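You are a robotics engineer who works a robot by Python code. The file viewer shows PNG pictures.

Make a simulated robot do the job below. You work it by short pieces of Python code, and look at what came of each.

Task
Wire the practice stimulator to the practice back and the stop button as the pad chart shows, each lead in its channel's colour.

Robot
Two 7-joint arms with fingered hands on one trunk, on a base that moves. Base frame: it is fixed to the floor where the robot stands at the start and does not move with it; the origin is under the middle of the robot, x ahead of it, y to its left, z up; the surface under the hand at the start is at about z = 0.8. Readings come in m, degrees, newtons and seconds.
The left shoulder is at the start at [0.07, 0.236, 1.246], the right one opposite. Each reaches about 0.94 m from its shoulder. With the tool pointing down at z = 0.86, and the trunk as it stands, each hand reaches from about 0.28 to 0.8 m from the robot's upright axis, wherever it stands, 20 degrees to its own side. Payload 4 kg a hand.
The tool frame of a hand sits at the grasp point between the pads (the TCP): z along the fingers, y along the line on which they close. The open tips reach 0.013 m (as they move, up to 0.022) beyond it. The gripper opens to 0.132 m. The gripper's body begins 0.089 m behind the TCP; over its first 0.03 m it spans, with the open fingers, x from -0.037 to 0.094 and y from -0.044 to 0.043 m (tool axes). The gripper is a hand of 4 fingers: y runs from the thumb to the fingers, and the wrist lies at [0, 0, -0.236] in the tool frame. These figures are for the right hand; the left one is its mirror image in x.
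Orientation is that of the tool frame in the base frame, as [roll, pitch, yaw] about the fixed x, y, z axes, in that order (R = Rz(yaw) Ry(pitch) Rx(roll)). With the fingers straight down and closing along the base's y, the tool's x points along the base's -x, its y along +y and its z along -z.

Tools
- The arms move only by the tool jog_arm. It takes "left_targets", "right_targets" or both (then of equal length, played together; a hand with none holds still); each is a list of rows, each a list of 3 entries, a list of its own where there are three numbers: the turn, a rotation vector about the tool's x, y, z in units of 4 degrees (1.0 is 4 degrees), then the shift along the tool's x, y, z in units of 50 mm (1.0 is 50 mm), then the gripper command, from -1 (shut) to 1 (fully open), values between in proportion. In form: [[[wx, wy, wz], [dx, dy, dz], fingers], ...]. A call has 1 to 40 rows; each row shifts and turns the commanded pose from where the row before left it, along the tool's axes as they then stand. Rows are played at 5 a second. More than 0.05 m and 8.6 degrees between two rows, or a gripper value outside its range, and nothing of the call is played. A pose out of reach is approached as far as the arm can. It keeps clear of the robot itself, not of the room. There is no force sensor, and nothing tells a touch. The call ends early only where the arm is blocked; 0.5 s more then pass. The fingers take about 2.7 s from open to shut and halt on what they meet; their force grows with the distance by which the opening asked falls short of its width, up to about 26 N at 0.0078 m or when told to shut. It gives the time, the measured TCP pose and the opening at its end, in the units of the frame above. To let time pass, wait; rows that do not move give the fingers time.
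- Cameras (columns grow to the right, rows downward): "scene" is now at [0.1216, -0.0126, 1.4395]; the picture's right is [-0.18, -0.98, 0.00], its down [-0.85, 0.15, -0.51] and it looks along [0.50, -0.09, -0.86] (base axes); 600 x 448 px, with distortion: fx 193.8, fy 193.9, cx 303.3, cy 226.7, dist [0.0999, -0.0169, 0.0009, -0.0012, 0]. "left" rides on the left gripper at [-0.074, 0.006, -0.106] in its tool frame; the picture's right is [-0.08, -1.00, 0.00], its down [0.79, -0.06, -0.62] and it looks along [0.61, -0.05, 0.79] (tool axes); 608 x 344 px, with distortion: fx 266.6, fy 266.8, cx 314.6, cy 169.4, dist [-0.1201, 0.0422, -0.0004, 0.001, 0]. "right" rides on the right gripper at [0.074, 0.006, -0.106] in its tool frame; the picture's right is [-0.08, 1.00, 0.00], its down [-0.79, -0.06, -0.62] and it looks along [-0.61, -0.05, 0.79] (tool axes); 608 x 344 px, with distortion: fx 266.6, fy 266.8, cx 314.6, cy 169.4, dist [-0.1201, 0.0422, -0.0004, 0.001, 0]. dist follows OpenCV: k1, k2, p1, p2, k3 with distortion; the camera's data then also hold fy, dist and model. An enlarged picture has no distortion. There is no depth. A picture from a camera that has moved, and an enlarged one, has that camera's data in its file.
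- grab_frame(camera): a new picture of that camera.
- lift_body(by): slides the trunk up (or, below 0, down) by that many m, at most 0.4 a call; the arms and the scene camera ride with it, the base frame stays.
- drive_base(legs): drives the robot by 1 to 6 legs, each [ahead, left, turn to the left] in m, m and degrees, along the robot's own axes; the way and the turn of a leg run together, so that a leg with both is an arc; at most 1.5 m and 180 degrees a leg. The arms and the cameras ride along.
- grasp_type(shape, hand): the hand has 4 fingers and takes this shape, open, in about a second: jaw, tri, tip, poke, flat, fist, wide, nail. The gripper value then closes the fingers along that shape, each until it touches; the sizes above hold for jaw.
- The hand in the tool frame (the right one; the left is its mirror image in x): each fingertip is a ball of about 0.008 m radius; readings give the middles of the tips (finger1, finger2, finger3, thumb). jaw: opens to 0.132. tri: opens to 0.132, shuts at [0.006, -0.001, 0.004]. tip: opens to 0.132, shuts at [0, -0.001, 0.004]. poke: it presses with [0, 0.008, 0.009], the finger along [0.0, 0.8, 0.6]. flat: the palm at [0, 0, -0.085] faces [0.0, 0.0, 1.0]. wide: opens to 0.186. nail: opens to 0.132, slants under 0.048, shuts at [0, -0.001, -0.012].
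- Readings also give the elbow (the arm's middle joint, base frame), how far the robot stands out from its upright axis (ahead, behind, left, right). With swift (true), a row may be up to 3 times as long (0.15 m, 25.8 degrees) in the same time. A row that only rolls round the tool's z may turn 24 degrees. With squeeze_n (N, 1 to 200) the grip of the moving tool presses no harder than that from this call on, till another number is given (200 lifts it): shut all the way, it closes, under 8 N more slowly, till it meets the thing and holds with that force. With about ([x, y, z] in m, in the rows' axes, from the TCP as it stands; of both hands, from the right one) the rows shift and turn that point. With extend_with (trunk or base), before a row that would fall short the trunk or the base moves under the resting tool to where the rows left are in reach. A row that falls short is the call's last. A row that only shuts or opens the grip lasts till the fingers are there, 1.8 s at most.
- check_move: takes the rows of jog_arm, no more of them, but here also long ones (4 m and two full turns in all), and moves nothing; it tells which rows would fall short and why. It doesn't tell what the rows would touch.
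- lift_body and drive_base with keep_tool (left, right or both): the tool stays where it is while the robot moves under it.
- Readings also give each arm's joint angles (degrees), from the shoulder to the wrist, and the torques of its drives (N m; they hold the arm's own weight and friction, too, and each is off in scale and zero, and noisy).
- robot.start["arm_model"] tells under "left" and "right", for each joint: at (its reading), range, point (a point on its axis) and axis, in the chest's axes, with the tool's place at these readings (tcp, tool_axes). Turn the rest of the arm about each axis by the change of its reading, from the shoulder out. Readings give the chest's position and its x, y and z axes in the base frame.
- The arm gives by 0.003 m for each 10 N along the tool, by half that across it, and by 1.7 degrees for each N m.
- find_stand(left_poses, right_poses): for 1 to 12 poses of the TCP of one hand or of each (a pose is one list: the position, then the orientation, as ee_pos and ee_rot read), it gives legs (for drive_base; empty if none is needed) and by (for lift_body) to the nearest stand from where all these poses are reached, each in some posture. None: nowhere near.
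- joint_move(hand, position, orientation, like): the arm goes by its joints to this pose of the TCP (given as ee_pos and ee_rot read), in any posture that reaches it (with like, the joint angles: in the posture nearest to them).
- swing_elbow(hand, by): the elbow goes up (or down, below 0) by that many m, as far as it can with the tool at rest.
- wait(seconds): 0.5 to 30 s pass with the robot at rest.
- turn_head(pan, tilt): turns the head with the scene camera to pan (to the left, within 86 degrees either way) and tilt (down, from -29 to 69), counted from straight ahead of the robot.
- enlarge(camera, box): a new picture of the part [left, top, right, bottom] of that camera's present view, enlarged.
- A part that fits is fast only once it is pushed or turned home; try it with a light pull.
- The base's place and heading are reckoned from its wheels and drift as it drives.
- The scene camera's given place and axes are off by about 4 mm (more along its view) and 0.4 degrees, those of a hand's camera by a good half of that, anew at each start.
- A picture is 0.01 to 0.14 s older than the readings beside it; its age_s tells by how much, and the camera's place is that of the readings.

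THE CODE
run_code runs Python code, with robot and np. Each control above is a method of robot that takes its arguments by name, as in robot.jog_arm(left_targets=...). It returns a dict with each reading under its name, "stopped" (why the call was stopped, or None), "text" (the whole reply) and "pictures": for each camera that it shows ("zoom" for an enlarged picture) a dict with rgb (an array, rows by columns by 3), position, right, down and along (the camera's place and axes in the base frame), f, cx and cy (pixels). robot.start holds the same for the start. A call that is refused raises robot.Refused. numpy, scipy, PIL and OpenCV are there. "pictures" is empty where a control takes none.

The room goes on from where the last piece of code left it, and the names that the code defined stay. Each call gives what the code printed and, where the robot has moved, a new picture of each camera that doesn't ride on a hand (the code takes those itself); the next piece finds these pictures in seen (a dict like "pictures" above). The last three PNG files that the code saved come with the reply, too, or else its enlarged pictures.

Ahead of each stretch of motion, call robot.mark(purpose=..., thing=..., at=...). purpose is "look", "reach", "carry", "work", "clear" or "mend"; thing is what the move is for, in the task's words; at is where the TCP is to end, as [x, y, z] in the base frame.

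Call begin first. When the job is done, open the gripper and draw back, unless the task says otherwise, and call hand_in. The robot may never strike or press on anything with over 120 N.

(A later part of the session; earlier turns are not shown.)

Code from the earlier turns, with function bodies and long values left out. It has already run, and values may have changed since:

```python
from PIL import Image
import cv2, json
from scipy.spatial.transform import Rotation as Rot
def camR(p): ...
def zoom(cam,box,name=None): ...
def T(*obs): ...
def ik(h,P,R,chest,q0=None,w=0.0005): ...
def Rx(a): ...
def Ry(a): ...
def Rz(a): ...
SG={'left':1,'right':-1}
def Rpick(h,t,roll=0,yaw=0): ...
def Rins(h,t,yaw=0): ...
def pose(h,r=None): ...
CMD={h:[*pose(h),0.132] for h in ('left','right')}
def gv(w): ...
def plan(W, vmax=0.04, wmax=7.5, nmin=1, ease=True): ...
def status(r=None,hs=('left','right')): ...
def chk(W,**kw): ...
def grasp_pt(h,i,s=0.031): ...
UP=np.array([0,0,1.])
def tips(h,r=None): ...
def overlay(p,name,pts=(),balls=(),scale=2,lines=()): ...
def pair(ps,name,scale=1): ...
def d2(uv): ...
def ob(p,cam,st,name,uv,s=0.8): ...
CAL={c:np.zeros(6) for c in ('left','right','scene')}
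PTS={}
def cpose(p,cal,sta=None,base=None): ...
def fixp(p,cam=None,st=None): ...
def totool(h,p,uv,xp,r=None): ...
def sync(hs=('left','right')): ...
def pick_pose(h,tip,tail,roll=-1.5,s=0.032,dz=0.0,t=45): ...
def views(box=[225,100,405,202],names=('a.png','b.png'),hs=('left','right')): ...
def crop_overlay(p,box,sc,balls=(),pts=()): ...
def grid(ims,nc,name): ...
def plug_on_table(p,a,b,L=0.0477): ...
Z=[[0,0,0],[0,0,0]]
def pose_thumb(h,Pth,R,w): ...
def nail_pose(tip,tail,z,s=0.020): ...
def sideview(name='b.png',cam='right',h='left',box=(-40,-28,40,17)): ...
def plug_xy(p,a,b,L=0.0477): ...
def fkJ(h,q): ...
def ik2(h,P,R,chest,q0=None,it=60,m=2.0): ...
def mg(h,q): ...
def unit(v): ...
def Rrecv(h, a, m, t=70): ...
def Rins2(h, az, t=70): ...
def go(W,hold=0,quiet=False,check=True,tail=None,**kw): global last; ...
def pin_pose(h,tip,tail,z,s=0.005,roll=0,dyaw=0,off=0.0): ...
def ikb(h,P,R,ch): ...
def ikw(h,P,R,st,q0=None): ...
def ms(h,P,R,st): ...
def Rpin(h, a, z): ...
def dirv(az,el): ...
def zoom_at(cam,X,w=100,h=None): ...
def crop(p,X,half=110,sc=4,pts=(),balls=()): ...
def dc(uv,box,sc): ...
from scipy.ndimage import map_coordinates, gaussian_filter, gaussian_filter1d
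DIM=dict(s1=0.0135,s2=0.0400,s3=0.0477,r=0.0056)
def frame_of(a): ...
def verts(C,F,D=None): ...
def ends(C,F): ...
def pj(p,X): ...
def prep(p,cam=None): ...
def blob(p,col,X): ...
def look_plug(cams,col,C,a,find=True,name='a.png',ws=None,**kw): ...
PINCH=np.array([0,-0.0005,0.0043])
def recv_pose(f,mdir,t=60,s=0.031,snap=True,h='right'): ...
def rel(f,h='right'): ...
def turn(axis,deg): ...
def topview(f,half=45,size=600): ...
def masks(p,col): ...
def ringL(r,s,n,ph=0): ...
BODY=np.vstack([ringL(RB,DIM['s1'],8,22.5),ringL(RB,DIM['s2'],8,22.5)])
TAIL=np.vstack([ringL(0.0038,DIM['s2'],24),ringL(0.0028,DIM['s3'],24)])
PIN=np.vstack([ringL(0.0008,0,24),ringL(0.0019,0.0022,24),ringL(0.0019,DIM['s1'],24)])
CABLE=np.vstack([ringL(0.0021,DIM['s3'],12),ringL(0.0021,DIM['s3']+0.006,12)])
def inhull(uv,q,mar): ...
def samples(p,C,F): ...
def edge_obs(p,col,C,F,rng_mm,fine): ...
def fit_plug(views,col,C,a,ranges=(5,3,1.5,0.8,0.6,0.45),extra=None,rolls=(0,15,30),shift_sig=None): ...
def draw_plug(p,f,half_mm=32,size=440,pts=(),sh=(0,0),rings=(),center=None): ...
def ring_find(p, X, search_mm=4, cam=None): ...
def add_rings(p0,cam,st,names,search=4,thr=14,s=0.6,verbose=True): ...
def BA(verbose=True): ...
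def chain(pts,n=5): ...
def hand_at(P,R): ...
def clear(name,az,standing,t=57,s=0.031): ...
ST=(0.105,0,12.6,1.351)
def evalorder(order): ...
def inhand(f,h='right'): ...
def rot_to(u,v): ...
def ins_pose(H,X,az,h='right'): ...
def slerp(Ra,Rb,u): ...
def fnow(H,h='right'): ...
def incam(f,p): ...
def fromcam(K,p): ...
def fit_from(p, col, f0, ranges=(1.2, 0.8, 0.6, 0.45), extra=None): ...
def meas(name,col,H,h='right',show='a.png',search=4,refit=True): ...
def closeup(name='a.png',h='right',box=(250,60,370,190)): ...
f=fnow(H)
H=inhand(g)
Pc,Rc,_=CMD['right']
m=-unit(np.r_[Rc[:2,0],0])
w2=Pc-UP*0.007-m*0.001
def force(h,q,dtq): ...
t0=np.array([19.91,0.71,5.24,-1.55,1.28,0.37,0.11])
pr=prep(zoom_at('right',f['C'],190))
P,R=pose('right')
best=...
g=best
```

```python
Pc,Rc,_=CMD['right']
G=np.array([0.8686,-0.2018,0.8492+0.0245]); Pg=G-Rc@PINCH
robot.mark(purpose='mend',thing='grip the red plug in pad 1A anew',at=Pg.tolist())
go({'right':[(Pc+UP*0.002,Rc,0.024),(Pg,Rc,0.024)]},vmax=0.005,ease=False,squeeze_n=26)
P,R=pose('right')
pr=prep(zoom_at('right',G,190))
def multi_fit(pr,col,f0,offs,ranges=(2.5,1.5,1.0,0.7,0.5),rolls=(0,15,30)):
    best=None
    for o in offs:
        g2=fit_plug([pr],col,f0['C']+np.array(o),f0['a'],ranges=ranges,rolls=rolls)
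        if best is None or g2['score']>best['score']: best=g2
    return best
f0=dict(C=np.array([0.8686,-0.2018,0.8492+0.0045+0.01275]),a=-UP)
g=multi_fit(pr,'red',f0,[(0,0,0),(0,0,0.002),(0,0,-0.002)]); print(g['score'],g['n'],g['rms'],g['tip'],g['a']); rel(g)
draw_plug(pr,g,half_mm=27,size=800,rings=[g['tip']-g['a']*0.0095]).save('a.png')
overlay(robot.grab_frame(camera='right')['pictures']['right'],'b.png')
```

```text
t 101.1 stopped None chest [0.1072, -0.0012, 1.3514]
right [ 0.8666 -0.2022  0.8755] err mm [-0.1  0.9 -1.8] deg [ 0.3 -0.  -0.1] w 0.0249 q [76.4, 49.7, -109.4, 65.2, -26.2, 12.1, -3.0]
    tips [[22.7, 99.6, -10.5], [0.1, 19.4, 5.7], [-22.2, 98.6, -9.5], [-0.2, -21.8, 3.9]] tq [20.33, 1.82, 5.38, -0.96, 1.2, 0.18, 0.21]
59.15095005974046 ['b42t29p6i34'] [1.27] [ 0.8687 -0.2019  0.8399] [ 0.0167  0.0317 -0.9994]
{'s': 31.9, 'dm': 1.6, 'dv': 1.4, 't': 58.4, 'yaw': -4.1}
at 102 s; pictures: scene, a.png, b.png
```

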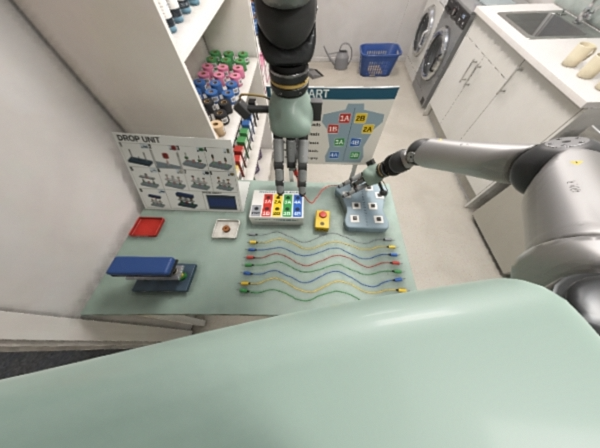

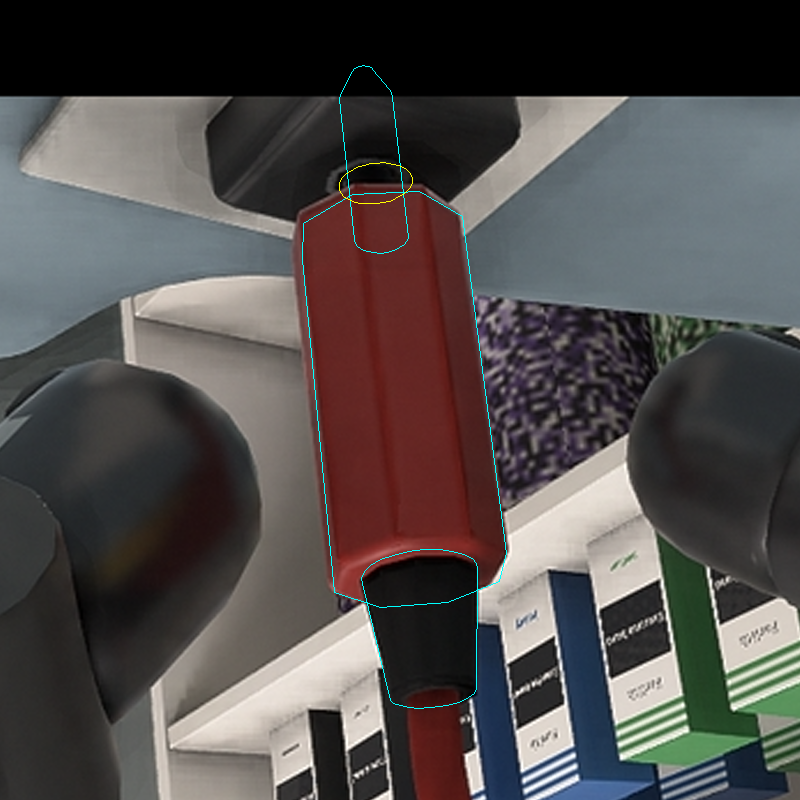

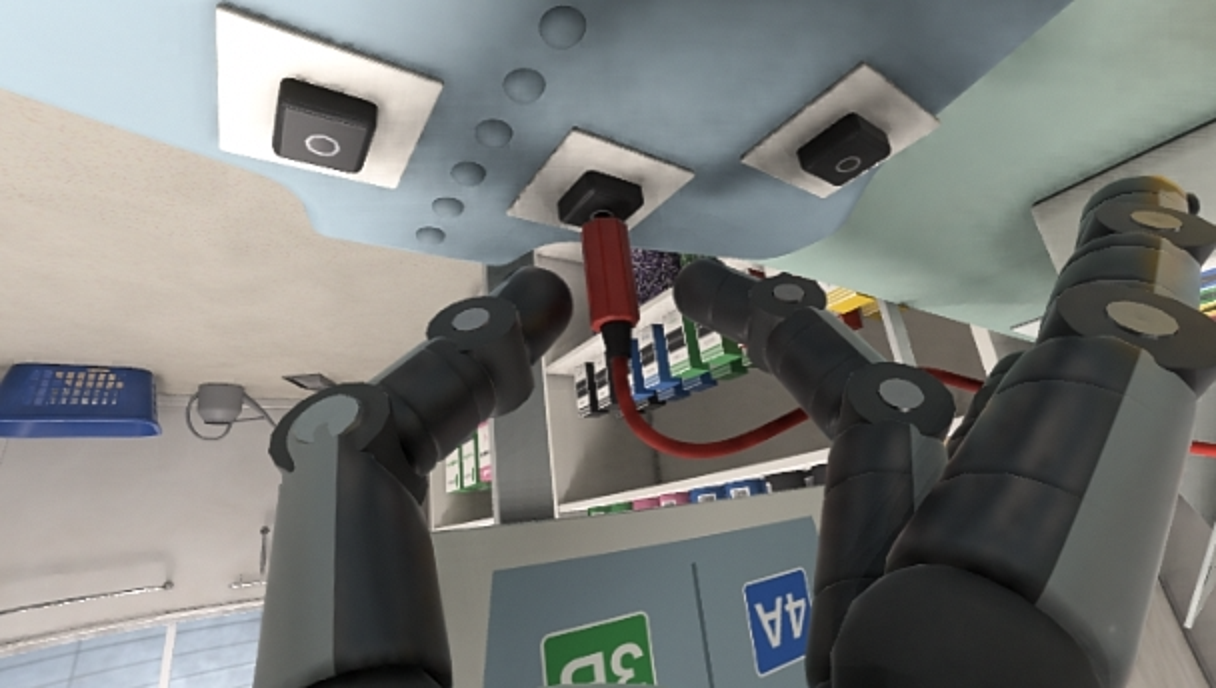

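```python
print(DIM); print(BODY.shape,TAIL.shape,PIN.shape,CABLE.shape); print(np.unique(PIN[:,2].round(4)),np.unique(np.hypot(PIN[:,0],PIN[:,1]).round(4)),np.unique(np.hypot(TAIL[:,0],TAIL[:,1]).round(4)))
z=zoom('right',[272,85,338,195]); print(z['rgb'].shape,z['f'])
im=(np.clip(z['rgb']/255.,0,1)**0.6*255).astype(np.uint8); Image.fromarray(im).resize((im.shape[1]*3,im.shape[0]*3),Image.BICUBIC).save('a.png')
z=zoom('right',[255,95,356,152]); print(z['rgb'].shape,z['f'])
im=(np.clip(z['rgb']/255.,0,1)**0.6*255).astype(np.uint8); Image.fromarray(im).resize((im.shape[1]*2,im.shape[0]*2),Image.BICUBIC).save('b.png')
```

```text
{'s1': 0.014, 's2': 0.0395, 's3': 0.0478, 'r': 0.0055}
(16, 3) (48, 3) (72, 3) (24, 3)
[0.0127 0.0246 0.0268] [0.0008 0.0019] [0.0028 0.0038]
(346, 608, 3) 827.5
(346, 608, 3) 1583.0
at 102 s; pictures: a.png, b.png
```

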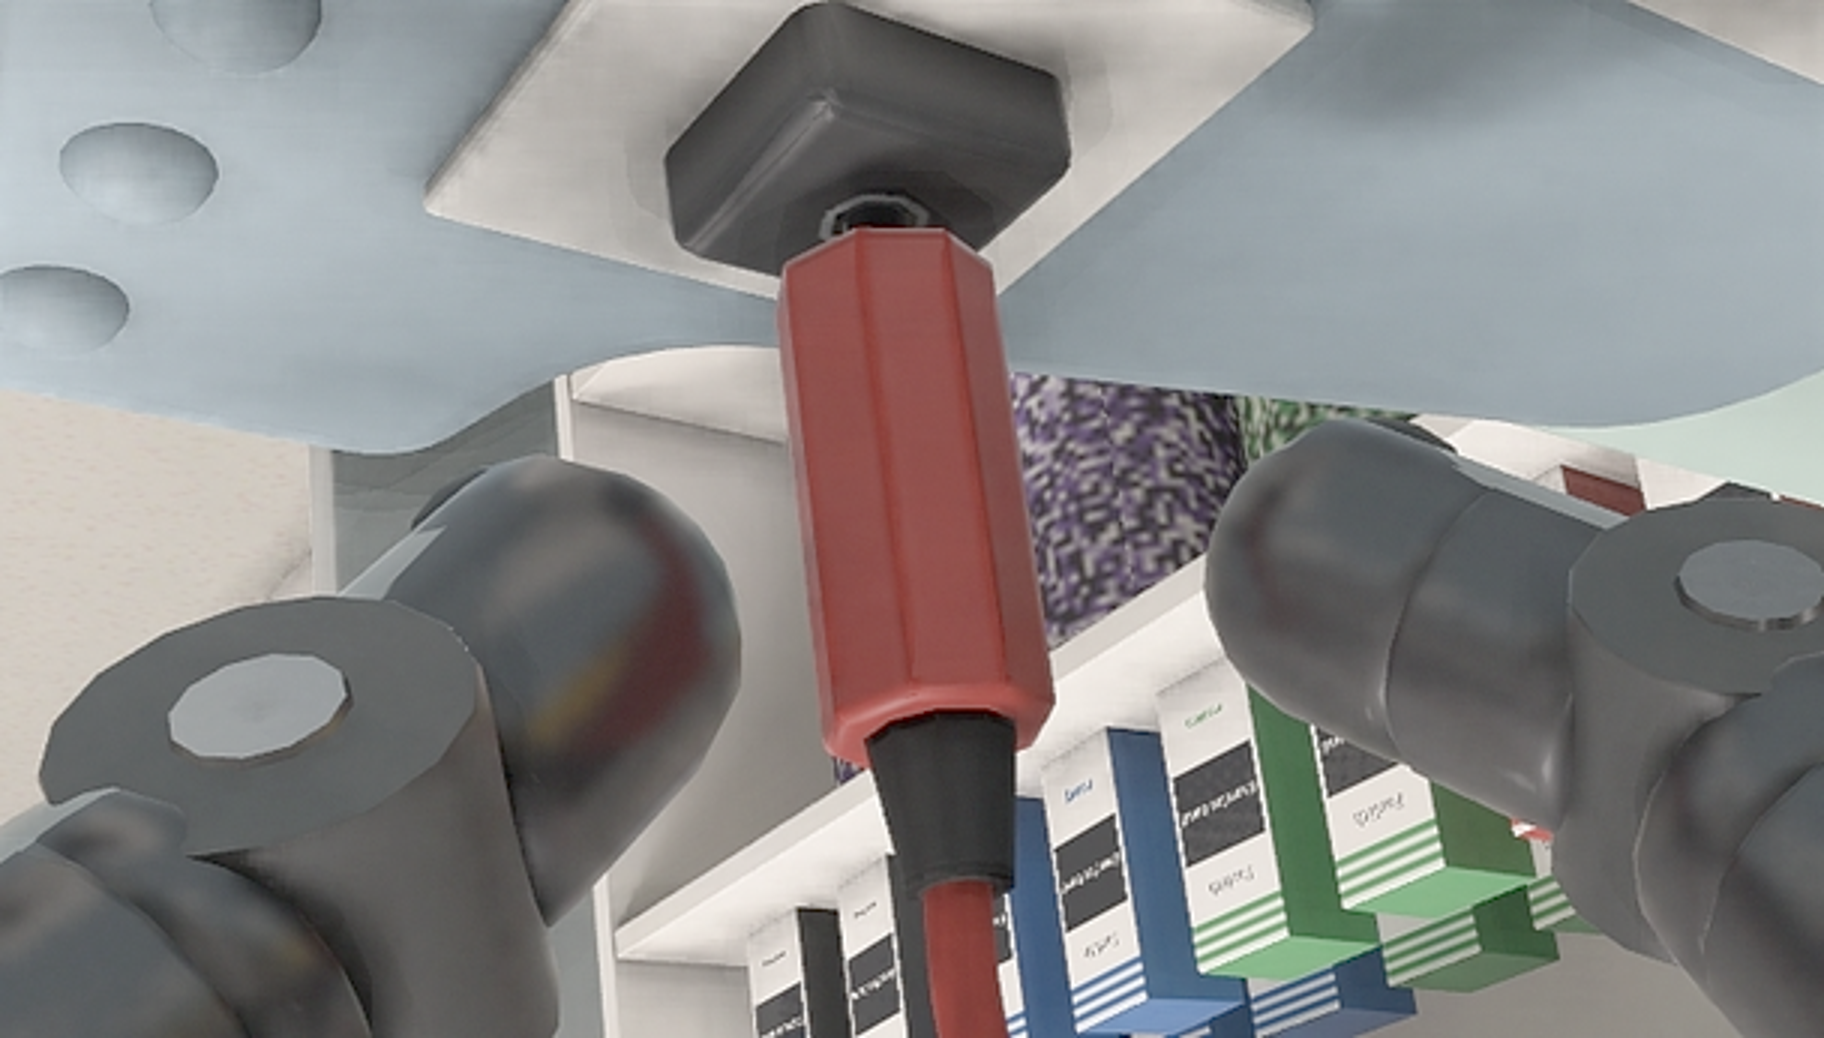

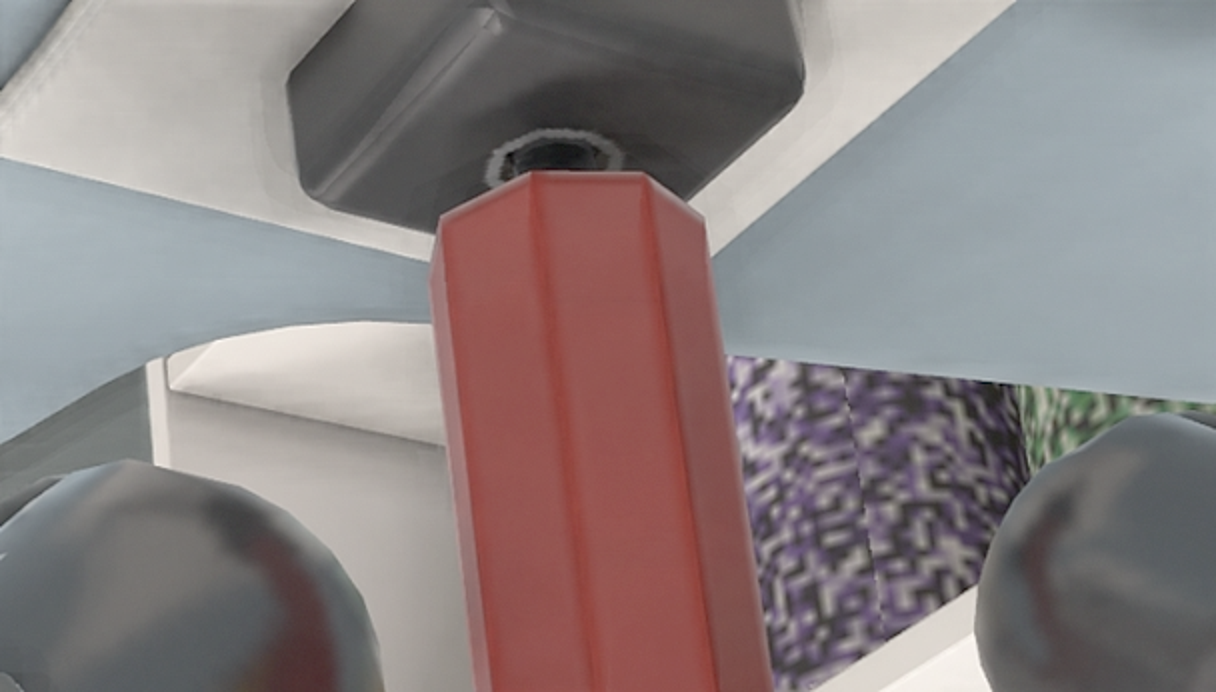

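```python
# fixed camera mounts in the tool frame (nominal + calibration)
def nominal(h):
    s=-SG[h]; c38,s38=np.cos(np.radians(38)),np.sin(np.radians(38)); c4,s4=np.cos(np.radians(4.5)),np.sin(np.radians(4.5))
    right=np.array([-s4,s*c4,0]); along=np.array([-s*s38*c4,-s38*s4,c38]); down=np.cross(along,right)
    return np.array([0.074*s,0.006,-0.106]),np.stack([right,down,along],1)
for h in ('left','right'):
    P,R=pose(h); p=robot.grab_frame(camera=h)['pictures'][h]; o,Rn=nominal(h)
    print(h,(R.T@(p['position']-P)*1000).round(1),np.degrees(Rot.from_matrix(Rn.T@R.T@camR(p)).as_rotvec()).round(2),Rn.round(3).T.tolist())
    if h in robot.start['pictures']:
        p=robot.start['pictures'][h]; P,R=pose(h,robot.start); print('  start',(R.T@(p['position']-P)*1000).round(1),np.degrees(Rot.from_matrix(Rn.T@R.T@camR(p)).as_rotvec()).round(2))
```

```text
left [ -75.7    6.1 -106.1] [-0.05 -0.09 -0.01] [[-0.078, -0.997, 0.0], [0.786, -0.062, -0.616], [0.614, -0.048, 0.788]]
  start [ -73.     5.8 -105.8] [ 0.01 -0.01 -0.04]
right [  74.     6.  -105.5] [-0.01  0.05 -0.03] [[-0.078, 0.997, 0.0], [-0.786, -0.062, -0.616], [-0.614, -0.048, 0.788]]
  start [  74.9    5.1 -105.2] [-0.07  0.03 -0.05]
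at 102 s; pictures: none, as the robot has not moved
```

```python
def mount(h):
    o,Rn=nominal(h); c=CAL[h]; return o+Rn@c[:3],Rn@Rot.from_rotvec(c[3:]).as_matrix()
def handpic(p,h,P=None,R=None):
    # picture with the camera's place taken from the hand's pose and the fixed mount
    if P is None: P,R=pose(h)
    o,Rm=mount(h); q=dict(p); q['position']=P+R@o; q['_R']=R@Rm; q['right'],q['down'],q['along']=q['_R'].T; q['cam']=h; return q
def hzoom(h,X,w=190,P=None,R=None):
    if P is None: P,R=pose(h)
    o,Rm=mount(h); c=(R@Rm).T@(X-P-R@o); x=c[:2]/c[2]; r2=x@x; x=x*(1-0.1201*r2+0.0422*r2*r2); u,v=x[0]*266.6+314.6,x[1]*266.8+169.4
    hh=w*344/608; u=np.clip(u,w/2,608-w/2); v=np.clip(v,hh/2,344-hh/2)
    return handpic(zoom(h,[u-w/2,v-hh/2,u+w/2,v+hh/2]),h,P,R)
def gimg(p):
    if '_s' not in p: p['_s']=gaussian_filter((p['rgb'].astype(np.float32)/255)**0.6,(0.6,0.6,0))
    return p['_s']
def gobs(p,C,F,rng_mm,kinds='btpi'):
    I=gimg(p); X,N,K,q,ppm=samples(p,C,F); rng=max(rng_mm*ppm,1.5); t=np.arange(-rng-2,rng+2.01,0.25); Hh,Ww=I.shape[:2]
    tg=np.stack([-N[:,1],N[:,0]],1); D=0
    for o in (-1.2,0,1.2):
        pts=(q+o*tg)[:,None,:]+t[None,:,None]*N[:,None,:]
        D=D+np.stack([map_coordinates(I[...,c],[pts[...,1],pts[...,0]],order=1,mode='nearest') for c in range(3)],-1)/3
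    D=gaussian_filter1d(D,2,order=1,axis=1)*4; L=D.mean(-1,keepdims=True); G=np.sqrt((L[...,0])**2*1.0+4*((D-L)**2).sum(-1))
    ok=(q.min(1)>3)&(q[:,0]<Ww-4)&(q[:,1]<Hh-4)&np.isin(K,list(kinds))
    pk=np.zeros_like(G,bool); pk[:,1:-1]=(G[:,1:-1]>=G[:,:-2])&(G[:,1:-1]>G[:,2:])
    Wt=np.where(pk&(np.abs(t)<=rng),G/(G+0.03)*np.exp(-0.5*(t/rng*1.2)**2),0); mi=Wt.argmax(1); ar=np.arange(len(mi)); gm=G[ar,mi]
    ok&=(Wt[ar,mi]>0)&(gm>0.008); mi=np.clip(mi,1,len(t)-2); a_,b_,c_=G[ar,mi-1],G[ar,mi],G[ar,mi+1]
    tt=t[mi]+0.25*np.clip(0.5*(a_-c_)/(a_-2*b_+c_-1e-9),-1,1); w=gm/(gm+0.03)*np.where(K=='i',0.6,1)
    return X[ok],N[ok],(q+tt[:,None]*N)[ok],w[ok],K[ok],ppm
def gfit1(p,C,F,ranges,extra=None,kinds='btpi'):
    for rg in ranges:
        X,N,Q,w,K,ppm=gobs(p,C,F,rg,kinds)
        if len(X)<8: return None
        sg=max(0.35,rg*ppm*0.22)
        for it in range(4):
            def res(x): return ((pj(p,C+x[:3]+X@(F@Rot.from_rotvec(x[3:]*30).as_matrix()).T)-Q)*N).sum(1)/sg
            def ex(x): return np.r_[x/0.004,np.ravel(extra(C+x[:3],F@Rot.from_rotvec(x[3:]*30).as_matrix())) if extra else []]
            r0=res(np.zeros(6)); e0=ex(np.zeros(6)); E=np.eye(6)*1e-6
            J=np.stack([(res(e)-r0)/1e-6 for e in E],1); Je=np.stack([(ex(e)-e0)/1e-6 for e in E],1)
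            ww=w/(1+r0**2)
            x=-np.linalg.solve(J.T@(J*ww[:,None])+Je.T@Je,J.T@(ww*r0)+Je.T@e0); C=C+x[:3]; F=F@Rot.from_rotvec(x[3:]*30).as_matrix()
    r=((pj(p,C+X@F.T)-Q)*N).sum(1); sc=(w*np.exp(-0.5*(r/0.55)**2)).sum()-(0.5*(np.ravel(extra(C,F))**2).sum()*0.3 if extra else 0)
    tip,tail=ends(C,F); return dict(C=C,F=F,a=F[:,2],tip=tip,tail=tail,score=sc,n=''.join(f'{k}{int(((K==k)&(np.abs(r)<0.8)).sum())}/{int((K==k).sum())} ' for k in 'btpi'),obs=(X,N,Q,w,K,r))
def gfit(p,f0,spread=0.0015,rolls=(0,11,22,34),ranges=(1.3,0.8,0.5,0.3),extra=None,kinds='btpi',top=3):
    a=f0['a']; e1,e2=p['_R'][:,0],p['_R'][:,1]; out=[]
    offs=[(0,0)]+([(1,0),(-1,0),(0,1),(0,-1)] if spread else [])+([(1,1),(-1,1),(1,-1),(-1,-1)] if spread>0.0018 else [])
    for r0 in rolls:
        F=(f0['F'] if 'F' in f0 else frame_of(a))@Rz(r0)
        for i,j in offs:
            g=gfit1(p,f0['C']+spread*(i*e1+j*e2),F,ranges,extra,kinds)
            if g: out.append(g)
    out.sort(key=lambda g:-g['score']); out2=[gfit1(p,g['C'],g['F'],(0.8,0.5,0.3,0.25),extra,kinds) for g in out[:top]]
    return max([g for g in out2+out[:1] if g],key=lambda g:g['score'])
import time
t0_=time.time(); pr=hzoom('right',g['C'],190); g=gfit(pr,g); print(time.time()-t0_,g['score'],g['n'],g['tip'],g['a']); rel(g)
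X,N,Q,w,K,r=g['obs']; ppm=pr['f']/0.13/1000
for k in 'btpi':
    for lo,hi in ((-0.03,-0.0200),(-0.0200,-0.0129),(-0.0129,-0.0126),(-0.0126,0),(0,0.0126),(0.0126,0.0129),(0.0129,0.03)):
        s_=(K==k)&(X[:,2]>=lo)&(X[:,2]<hi)
        if s_.any(): print(k,lo,hi,s_.sum(),np.round(np.median(r[s_])/ppm,2))
draw_plug(pr,g,half_mm=27,size=800,rings=[g['tip']-g['a']*0.0095]).save('a.png')
```

```text
4.939773797988892 97.19694864063942 b90/101 t30/33 p9/13 i40/41  [ 0.8678 -0.2036  0.8399] [-0.018  -0.0131 -0.9998]
{'s': 32.0, 'dm': 1.7, 'dv': 1.7, 't': 55.2, 'yaw': -4.8}
b -0.0129 -0.0126 8 -0.09
b -0.0126 0 39 -0.0
b 0 0.0126 39 0.02
b 0.0126 0.0129 15 -0.02
t -0.03 -0.02 7 0.03
t -0.02 -0.0129 26 -0.01
p 0.0129 0.03 13 -0.04
i -0.0126 0 21 -0.01
i 0 0.0126 20 -0.01
at 102 s; pictures: a.png
```

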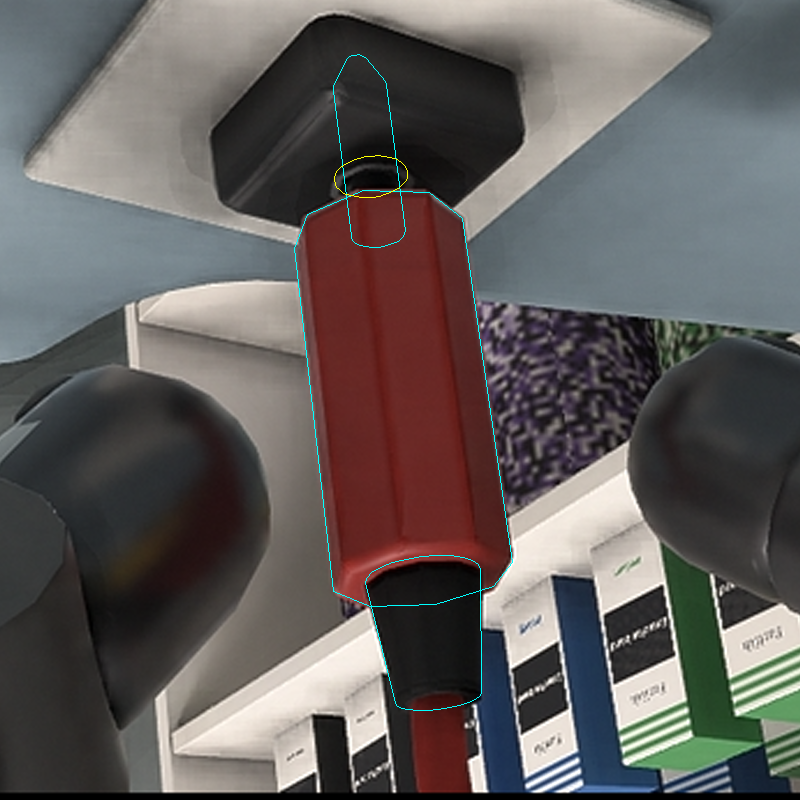

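```python
def center_on(g,s=0.034,dm=-0.0005,dv=0.0,h='right'):
    P,R=pose(h); a=g['a']; v=R[:,1]; m=unit(np.cross(a,v)); v2=np.cross(m,a)
    return g['tip']-a*s+m*dm+v2*dv-(P+R@PINCH)
d=center_on(g,0.0345); print(d*1000)
Pc,Rc,_=CMD['right']
robot.mark(purpose='reach',thing='red plug in pad 1A',at=(Pc+d).tolist())
go({'right':[(Pc+d,Rc,0.018)]},nmin=2,quiet=True)
last=robot.jog_arm(right_targets=[Z+[-1]],squeeze_n=26); CMD['right'][2]=0; status(hs=['right'])
pr=hzoom('right',g['C'],190); g=gfit(pr,g,spread=0.001,rolls=(0,-10,10)); print(g['score'],g['n'],g['tip'],g['a']); rel(g)
draw_plug(pr,g,half_mm=27,size=700).save('a.png'); tq0=np.array(last['right_joint torques'])
```

```text
[-0.5119 -2.6602  2.5376]
t 105.2 stopped None chest [0.1077, -0.002, 1.3504]
right [ 0.8654 -0.2062  0.8781] err mm [-0.8 -0.4 -1.8] deg [ 0.2  0.1 -0.1] w 0.0085 q [76.7, 50.5, -109.4, 66.1, -26.6, 12.0, -3.1]
    tips [[23.3, 81.0, 3.2], [-0.3, 11.5, 5.4], [-23.2, 81.9, 2.0], [0.1, -13.2, 1.8]] tq [22.26, 1.85, 6.53, -0.63, 1.69, 0.53, 0.23]
81.75832549876588 b63/79 t35/35 p10/14 i48/56  [ 0.867  -0.2054  0.8401] [-0.0397 -0.0472 -0.9981]
{'s': 34.3, 'dm': -1.5, 'dv': -0.1, 't': 53.1, 'yaw': -5.5}
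at 105 s; pictures: scene, a.png
```

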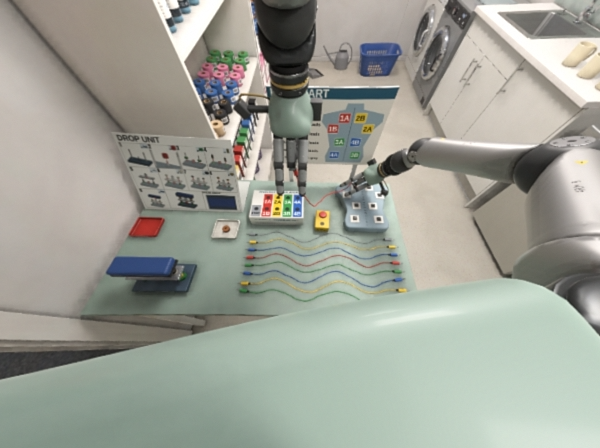

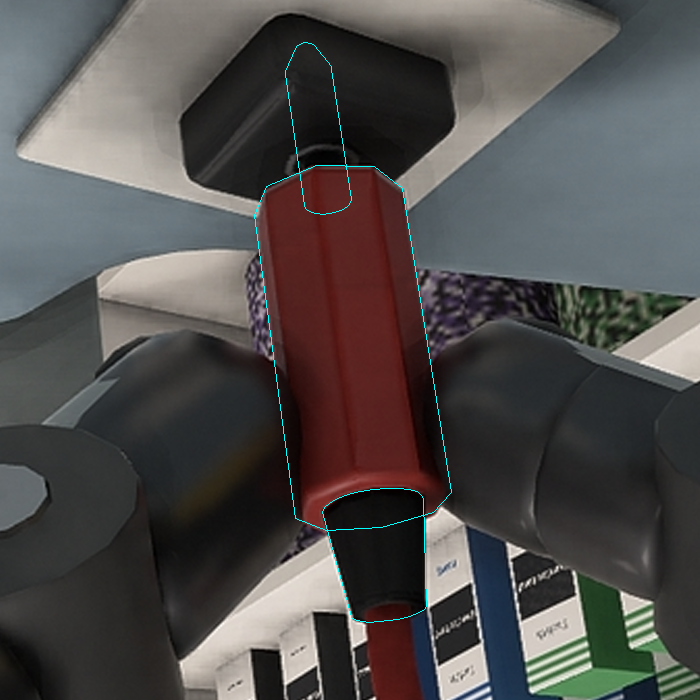

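```python
Pc,Rc,_=CMD['right']; w2=Pc-UP*0.008
robot.mark(purpose='work',thing='press red plug home in pad 1A',at=w2.tolist())
go({'right':[(w2,Rc,0)]},vmax=0.003,ease=False)
print('force',force('right',last['right_joint angles'],np.array(last['right_joint torques'])-tq0))
f0=dict(g); f0['C']=g['C']-UP*0.003
pr=hzoom('right',g['C'],190); g=gfit(pr,f0,spread=0.002,rolls=(0,)); print(g['score'],g['n'],g['tip'],g['a']); rel(g)
draw_plug(pr,g,half_mm=27,size=700).save('a.png'); z=closeup('b.png')
```

```text
t 106.3 stopped None chest [0.1058, -0.0013, 1.3526]
right [ 0.867  -0.2046  0.8767] err mm [0.8 1.2 4.8] deg [ 0.5 -0.3 -0.1] w 0.0085 q [76.2, 49.9, -109.2, 65.0, -26.0, 12.4, -3.3]
    tips [[23.8, 76.7, 4.0], [-0.3, 11.5, 5.4], [-23.2, 77.1, 3.3], [0.5, -12.0, 2.8]] tq [16.78, 0.6, 3.69, -1.28, 0.42, 0.14, 0.2]
force [  2.4   0.7 -10.2]
70.61642157192678 b71/87 t20/22 p12/24 i28/42  [ 0.8703 -0.2009  0.8357] [-0.1589 -0.1347 -0.9781]
{'s': 36.0, 'dm': -10.3, 'dv': -0.8, 't': 44.2, 'yaw': -4.8}
at 106 s; pictures: scene, a.png, b.png
```

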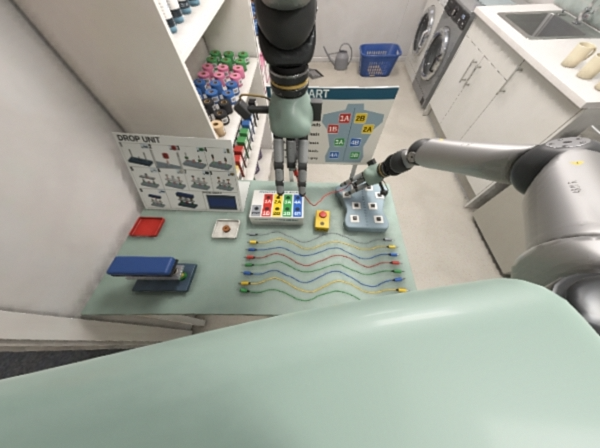

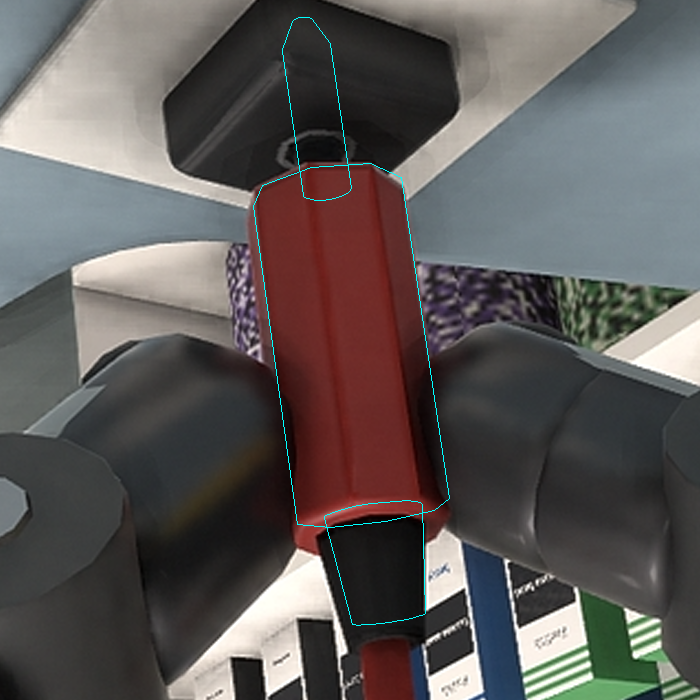

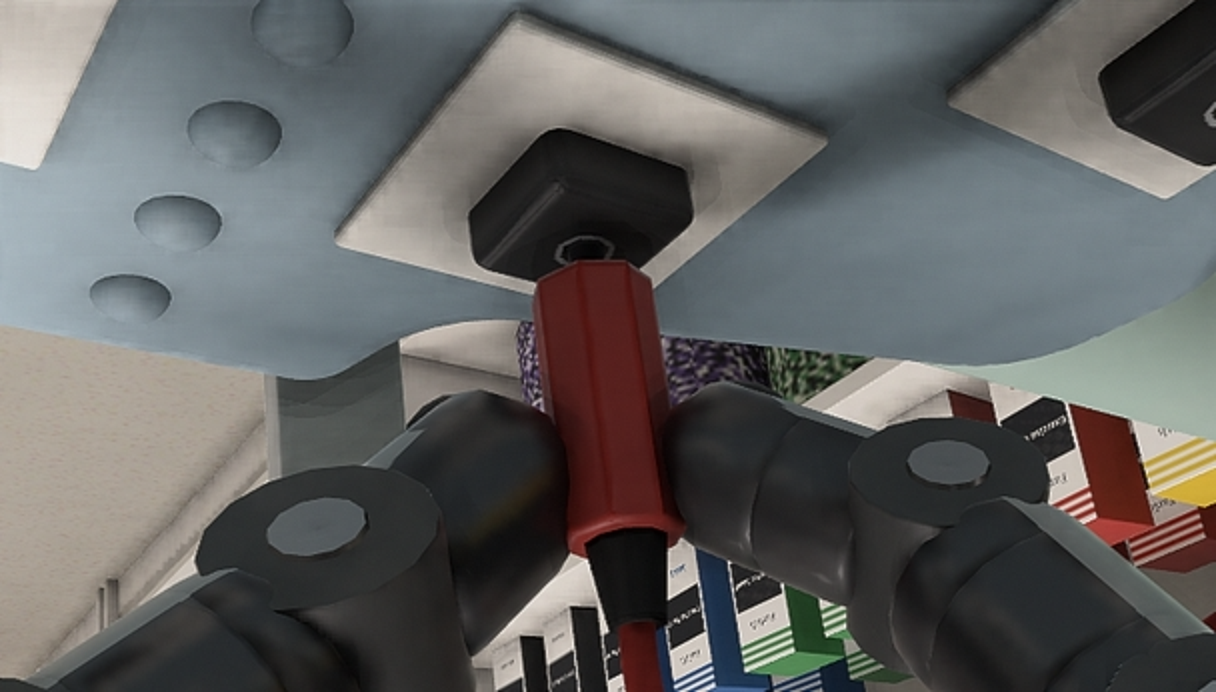

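```python
def gapfit(f0,h='right',name='a.png',spread=0.0015,X=None):
    ex=lambda C,F:np.r_[np.cross(F[:,2],-UP)/0.04]
    pr=hzoom(h,f0['C'],190); g=gfit(pr,f0,spread=spread,rolls=(0,-8,8),extra=ex,kinds='bti'); 
    return g,pr
f0=dict(C=np.array([0.868,-0.204,0.8401+0.02675]),a=-UP,F=rot_to(g['a'],-UP)@g['F'])
g,pr=gapfit(f0); print(g['score'],g['n'],g['tip'],g['a']); rel(g); im1=draw_plug(pr,g,half_mm=27,size=600,rings=[g['tip']-g['a']*0.010])
Pc,Rc,_=CMD['right']; w2=Pc-UP*0.004
go({'right':[(w2,Rc,0)]},vmax=0.002,ease=False)
print('force',force('right',last['right_joint angles'],np.array(last['right_joint torques'])-tq0))
g,pr=gapfit(g); print(g['score'],g['n'],g['tip'],g['a']); rel(g)
grid([im1,draw_plug(pr,g,half_mm=27,size=600,rings=[g['tip']-g['a']*0.010])],2,'a.png'); z=closeup('b.png')
```

```text
81.705678840892 b68/82 t35/35 p0/0 i50/56  [ 0.8672 -0.2038  0.84  ] [-0.0494 -0.0448 -0.9978]
{'s': 33.1, 'dm': -0.5, 'dv': -0.8, 't': 52.3, 'yaw': -5.0}
t 107.4 stopped None chest [0.1054, -0.001, 1.3525]
right [ 0.8673 -0.2048  0.8733] err mm [1.1 1.  5.4] deg [ 0.5 -0.3 -0.1] w 0.0084 q [75.6, 49.5, -109.1, 64.0, -25.6, 12.9, -3.6]
    tips [[22.9, 78.2, 4.3], [0.1, 10.8, 4.1], [-23.3, 77.9, 3.9], [0.4, -12.3, 1.9]] tq [15.31, 1.14, 2.76, -1.27, 0.15, -0.25, 0.22]
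force [  3.5   0.3 -13.1]
77.90665800540839 b69/79 t33/35 p0/0 i46/57  [ 0.8666 -0.2044  0.8372] [-0.0646 -0.053  -0.9965]
{'s': 32.6, 'dm': -0.1, 'dv': -1.0, 't': 51.3, 'yaw': -4.8}
at 107 s; pictures: scene, a.png, b.png
```

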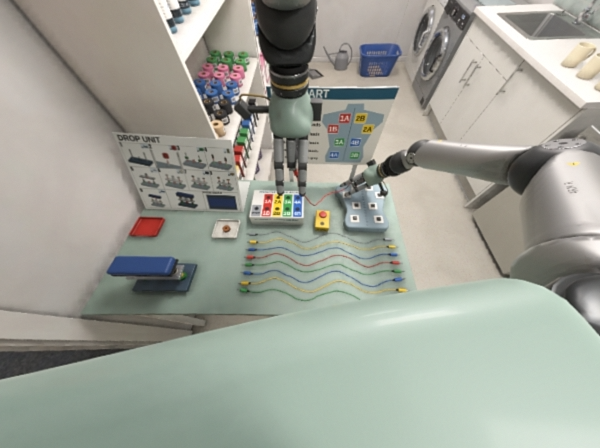

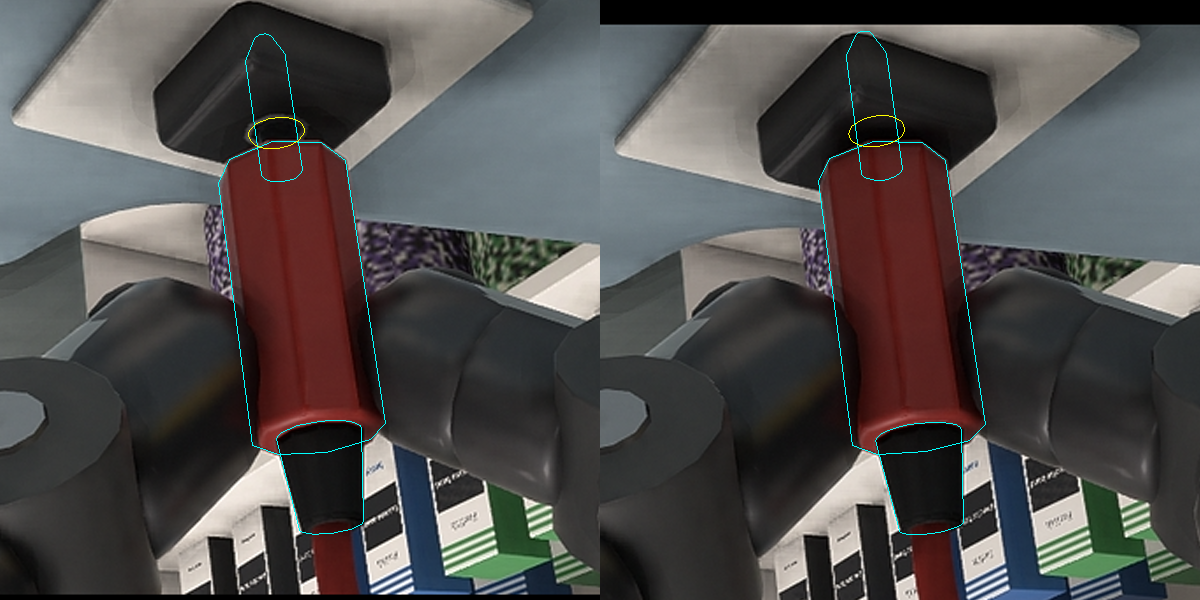

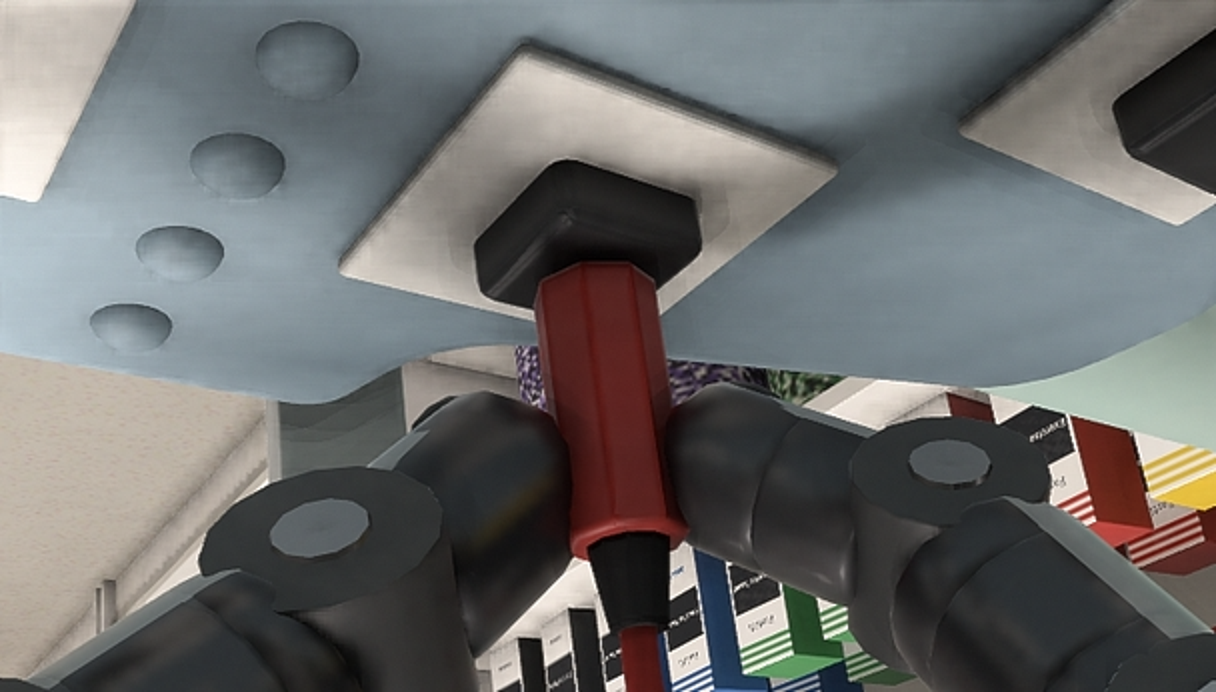

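```python
Pc,Rc,_=CMD['right']; w2=Pc-UP*0.004-m*0.0018
go({'right':[(w2,Rc,0)]},vmax=0.002,ease=False)
print('force',force('right',last['right_joint angles'],np.array(last['right_joint torques'])-tq0))
g,pr=gapfit(g); print(g['score'],g['n'],g['tip'],g['a']); rel(g)
z=closeup('b.png')
ps=prep(zoom_at('scene',PTS['P1A']+UP*0.01,100)); pl=prep(zoom_at('left',PTS['P1A']+UP*0.01,100))
grid([draw_plug(q,g,half_mm=25,size=500,rings=[PTS['P1A']],center=PTS['P1A']+UP*0.005) for q in (ps,pl)],2,'a.png')
```

```text
t 108.2 stopped None chest [0.1049, -0.0011, 1.3518]
right [ 0.8674 -0.2037  0.872 ] err mm [2.7 3.2 8.1] deg [ 0.6 -0.5 -0.1] w 0.0084 q [75.3, 49.5, -109.0, 64.0, -25.2, 12.8, -3.7]
    tips [[22.9, 78.2, 4.3], [0.1, 10.8, 4.1], [-23.3, 77.9, 3.9], [0.4, -12.3, 1.9]] tq [11.88, 1.05, 1.29, -0.92, -0.94, -0.01, 0.17]
force [  1.3   0.1 -16.1]
80.48000899030946 b68/86 t36/36 p0/0 i45/56  [ 0.867  -0.2032  0.8361] [-0.0563 -0.0535 -0.997 ]
{'s': 32.4, 'dm': -0.1, 'dv': -0.9, 't': 51.4, 'yaw': -5.0}
at 108 s; pictures: scene, b.png, a.png
```

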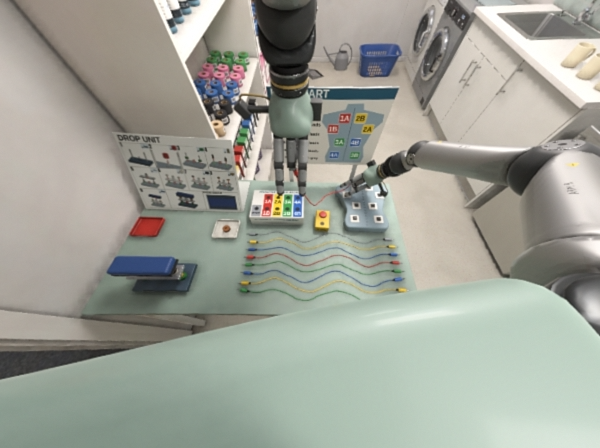

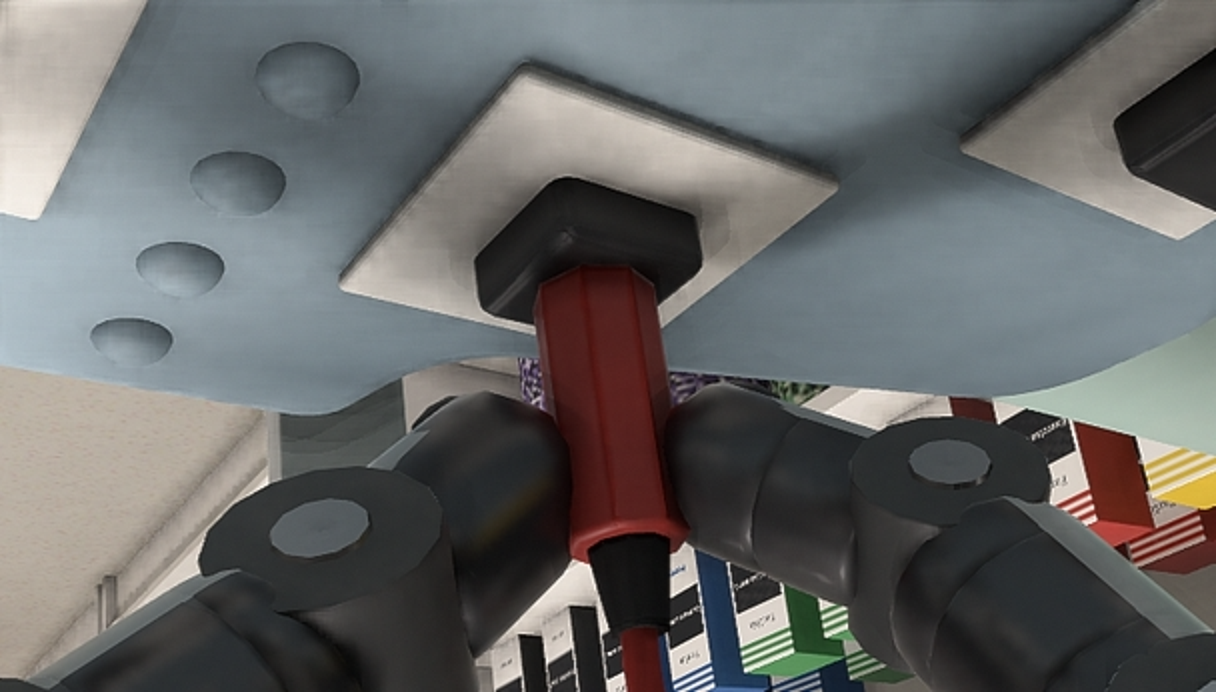

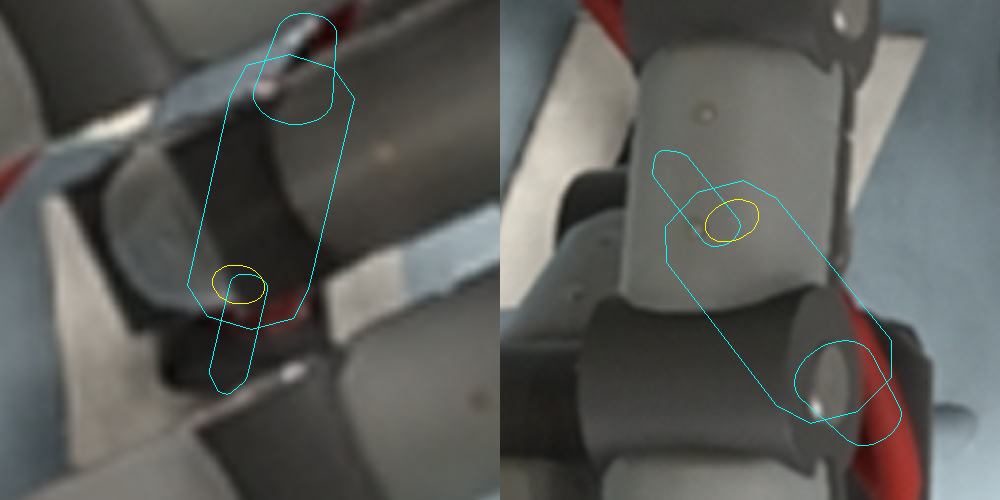

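```python
def shift_between(z0,z1,box):
    x0,y0,x1,y1=box; a=cv2.cvtColor(z0['rgb'],cv2.COLOR_RGB2GRAY).astype(np.float32); b=cv2.cvtColor(z1['rgb'],cv2.COLOR_RGB2GRAY).astype(np.float32)
    r=cv2.matchTemplate(b,a[y0:y1,x0:x1],cv2.TM_CCOEFF_NORMED); j,i=np.unravel_index(r.argmax(),r.shape); return i-x0,j-y0,round(float(r.max()),2)
z0=z
Pc,Rc,_=CMD['right']; w2=Pc-UP*0.002
go({'right':[(w2,Rc,0)]},vmax=0.002,ease=False)
print('force',force('right',last['right_joint angles'],np.array(last['right_joint torques'])-tq0))
z1=closeup('a.png'); print('pad',shift_between(z0,z1,(225,60,365,128)),'plug',shift_between(z0,z1,(275,230,350,320)))
w3=w2+UP*0.0145+m*0.001
robot.mark(purpose='work',thing='light pull on the red plug in pad 1A',at=w3.tolist())
go({'right':[(w3,Rc,0)]},vmax=0.005,ease=False)
print('force',force('right',last['right_joint angles'],np.array(last['right_joint torques'])-tq0))
z2=closeup('b.png'); print('pad',shift_between(z0,z2,(225,60,365,128)),'plug',shift_between(z0,z2,(275,230,350,320)))
g,pr=gapfit(g); print(g['score'],g['n'],g['tip'],g['a']); rel(g)
```

```text
t 108.8 stopped None chest [0.1053, 0.0002, 1.3512]
right [ 0.8675 -0.2038  0.8717] err mm [2.8 3.1 9.8] deg [ 0.7 -0.6 -0.1] w 0.0085 q [75.1, 49.4, -109.0, 63.7, -25.0, 13.0, -3.7]
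    tips [[22.9, 78.2, 4.3], [0.1, 10.8, 4.1], [-23.3, 77.9, 3.9], [0.4, -12.3, 1.9]] tq [10.95, 0.89, 0.63, -0.99, -1.16, -0.15, 0.15]
force [  1.9   0.2 -18.2]
pad (np.int64(1), np.int64(1), 1.0) plug (np.int64(0), np.int64(-1), 0.95)
t 109.9 stopped None chest [0.1081, -0.0008, 1.3509]
right [ 0.8664 -0.2055  0.8759] err mm [ 0.9  0.8 -0.5] deg [ 0.1  0.2 -0. ] w 0.0078 q [76.0, 50.1, -108.9, 65.3, -26.6, 12.2, -3.5]
    tips [[22.4, 77.0, 4.4], [0.4, 11.4, 5.3], [-22.1, 75.7, 3.4], [-0.1, -12.4, 2.7]] tq [23.67, 2.92, 7.58, -1.57, 2.34, 0.37, 0.18]
force [ 1.1 -0.9  2.4]
pad (np.int64(-2), np.int64(-4), 0.99) plug (np.int64(1), np.int64(7), 0.76)
76.0522896431616 b59/81 t32/34 p0/0 i50/56  [ 0.8678 -0.2038  0.8378] [-0.023  -0.016  -0.9996]
{'s': 34.4, 'dm': -0.8, 'dv': -0.5, 't': 55.2, 'yaw': -4.7}
at 110 s; pictures: scene, a.png, b.png
```

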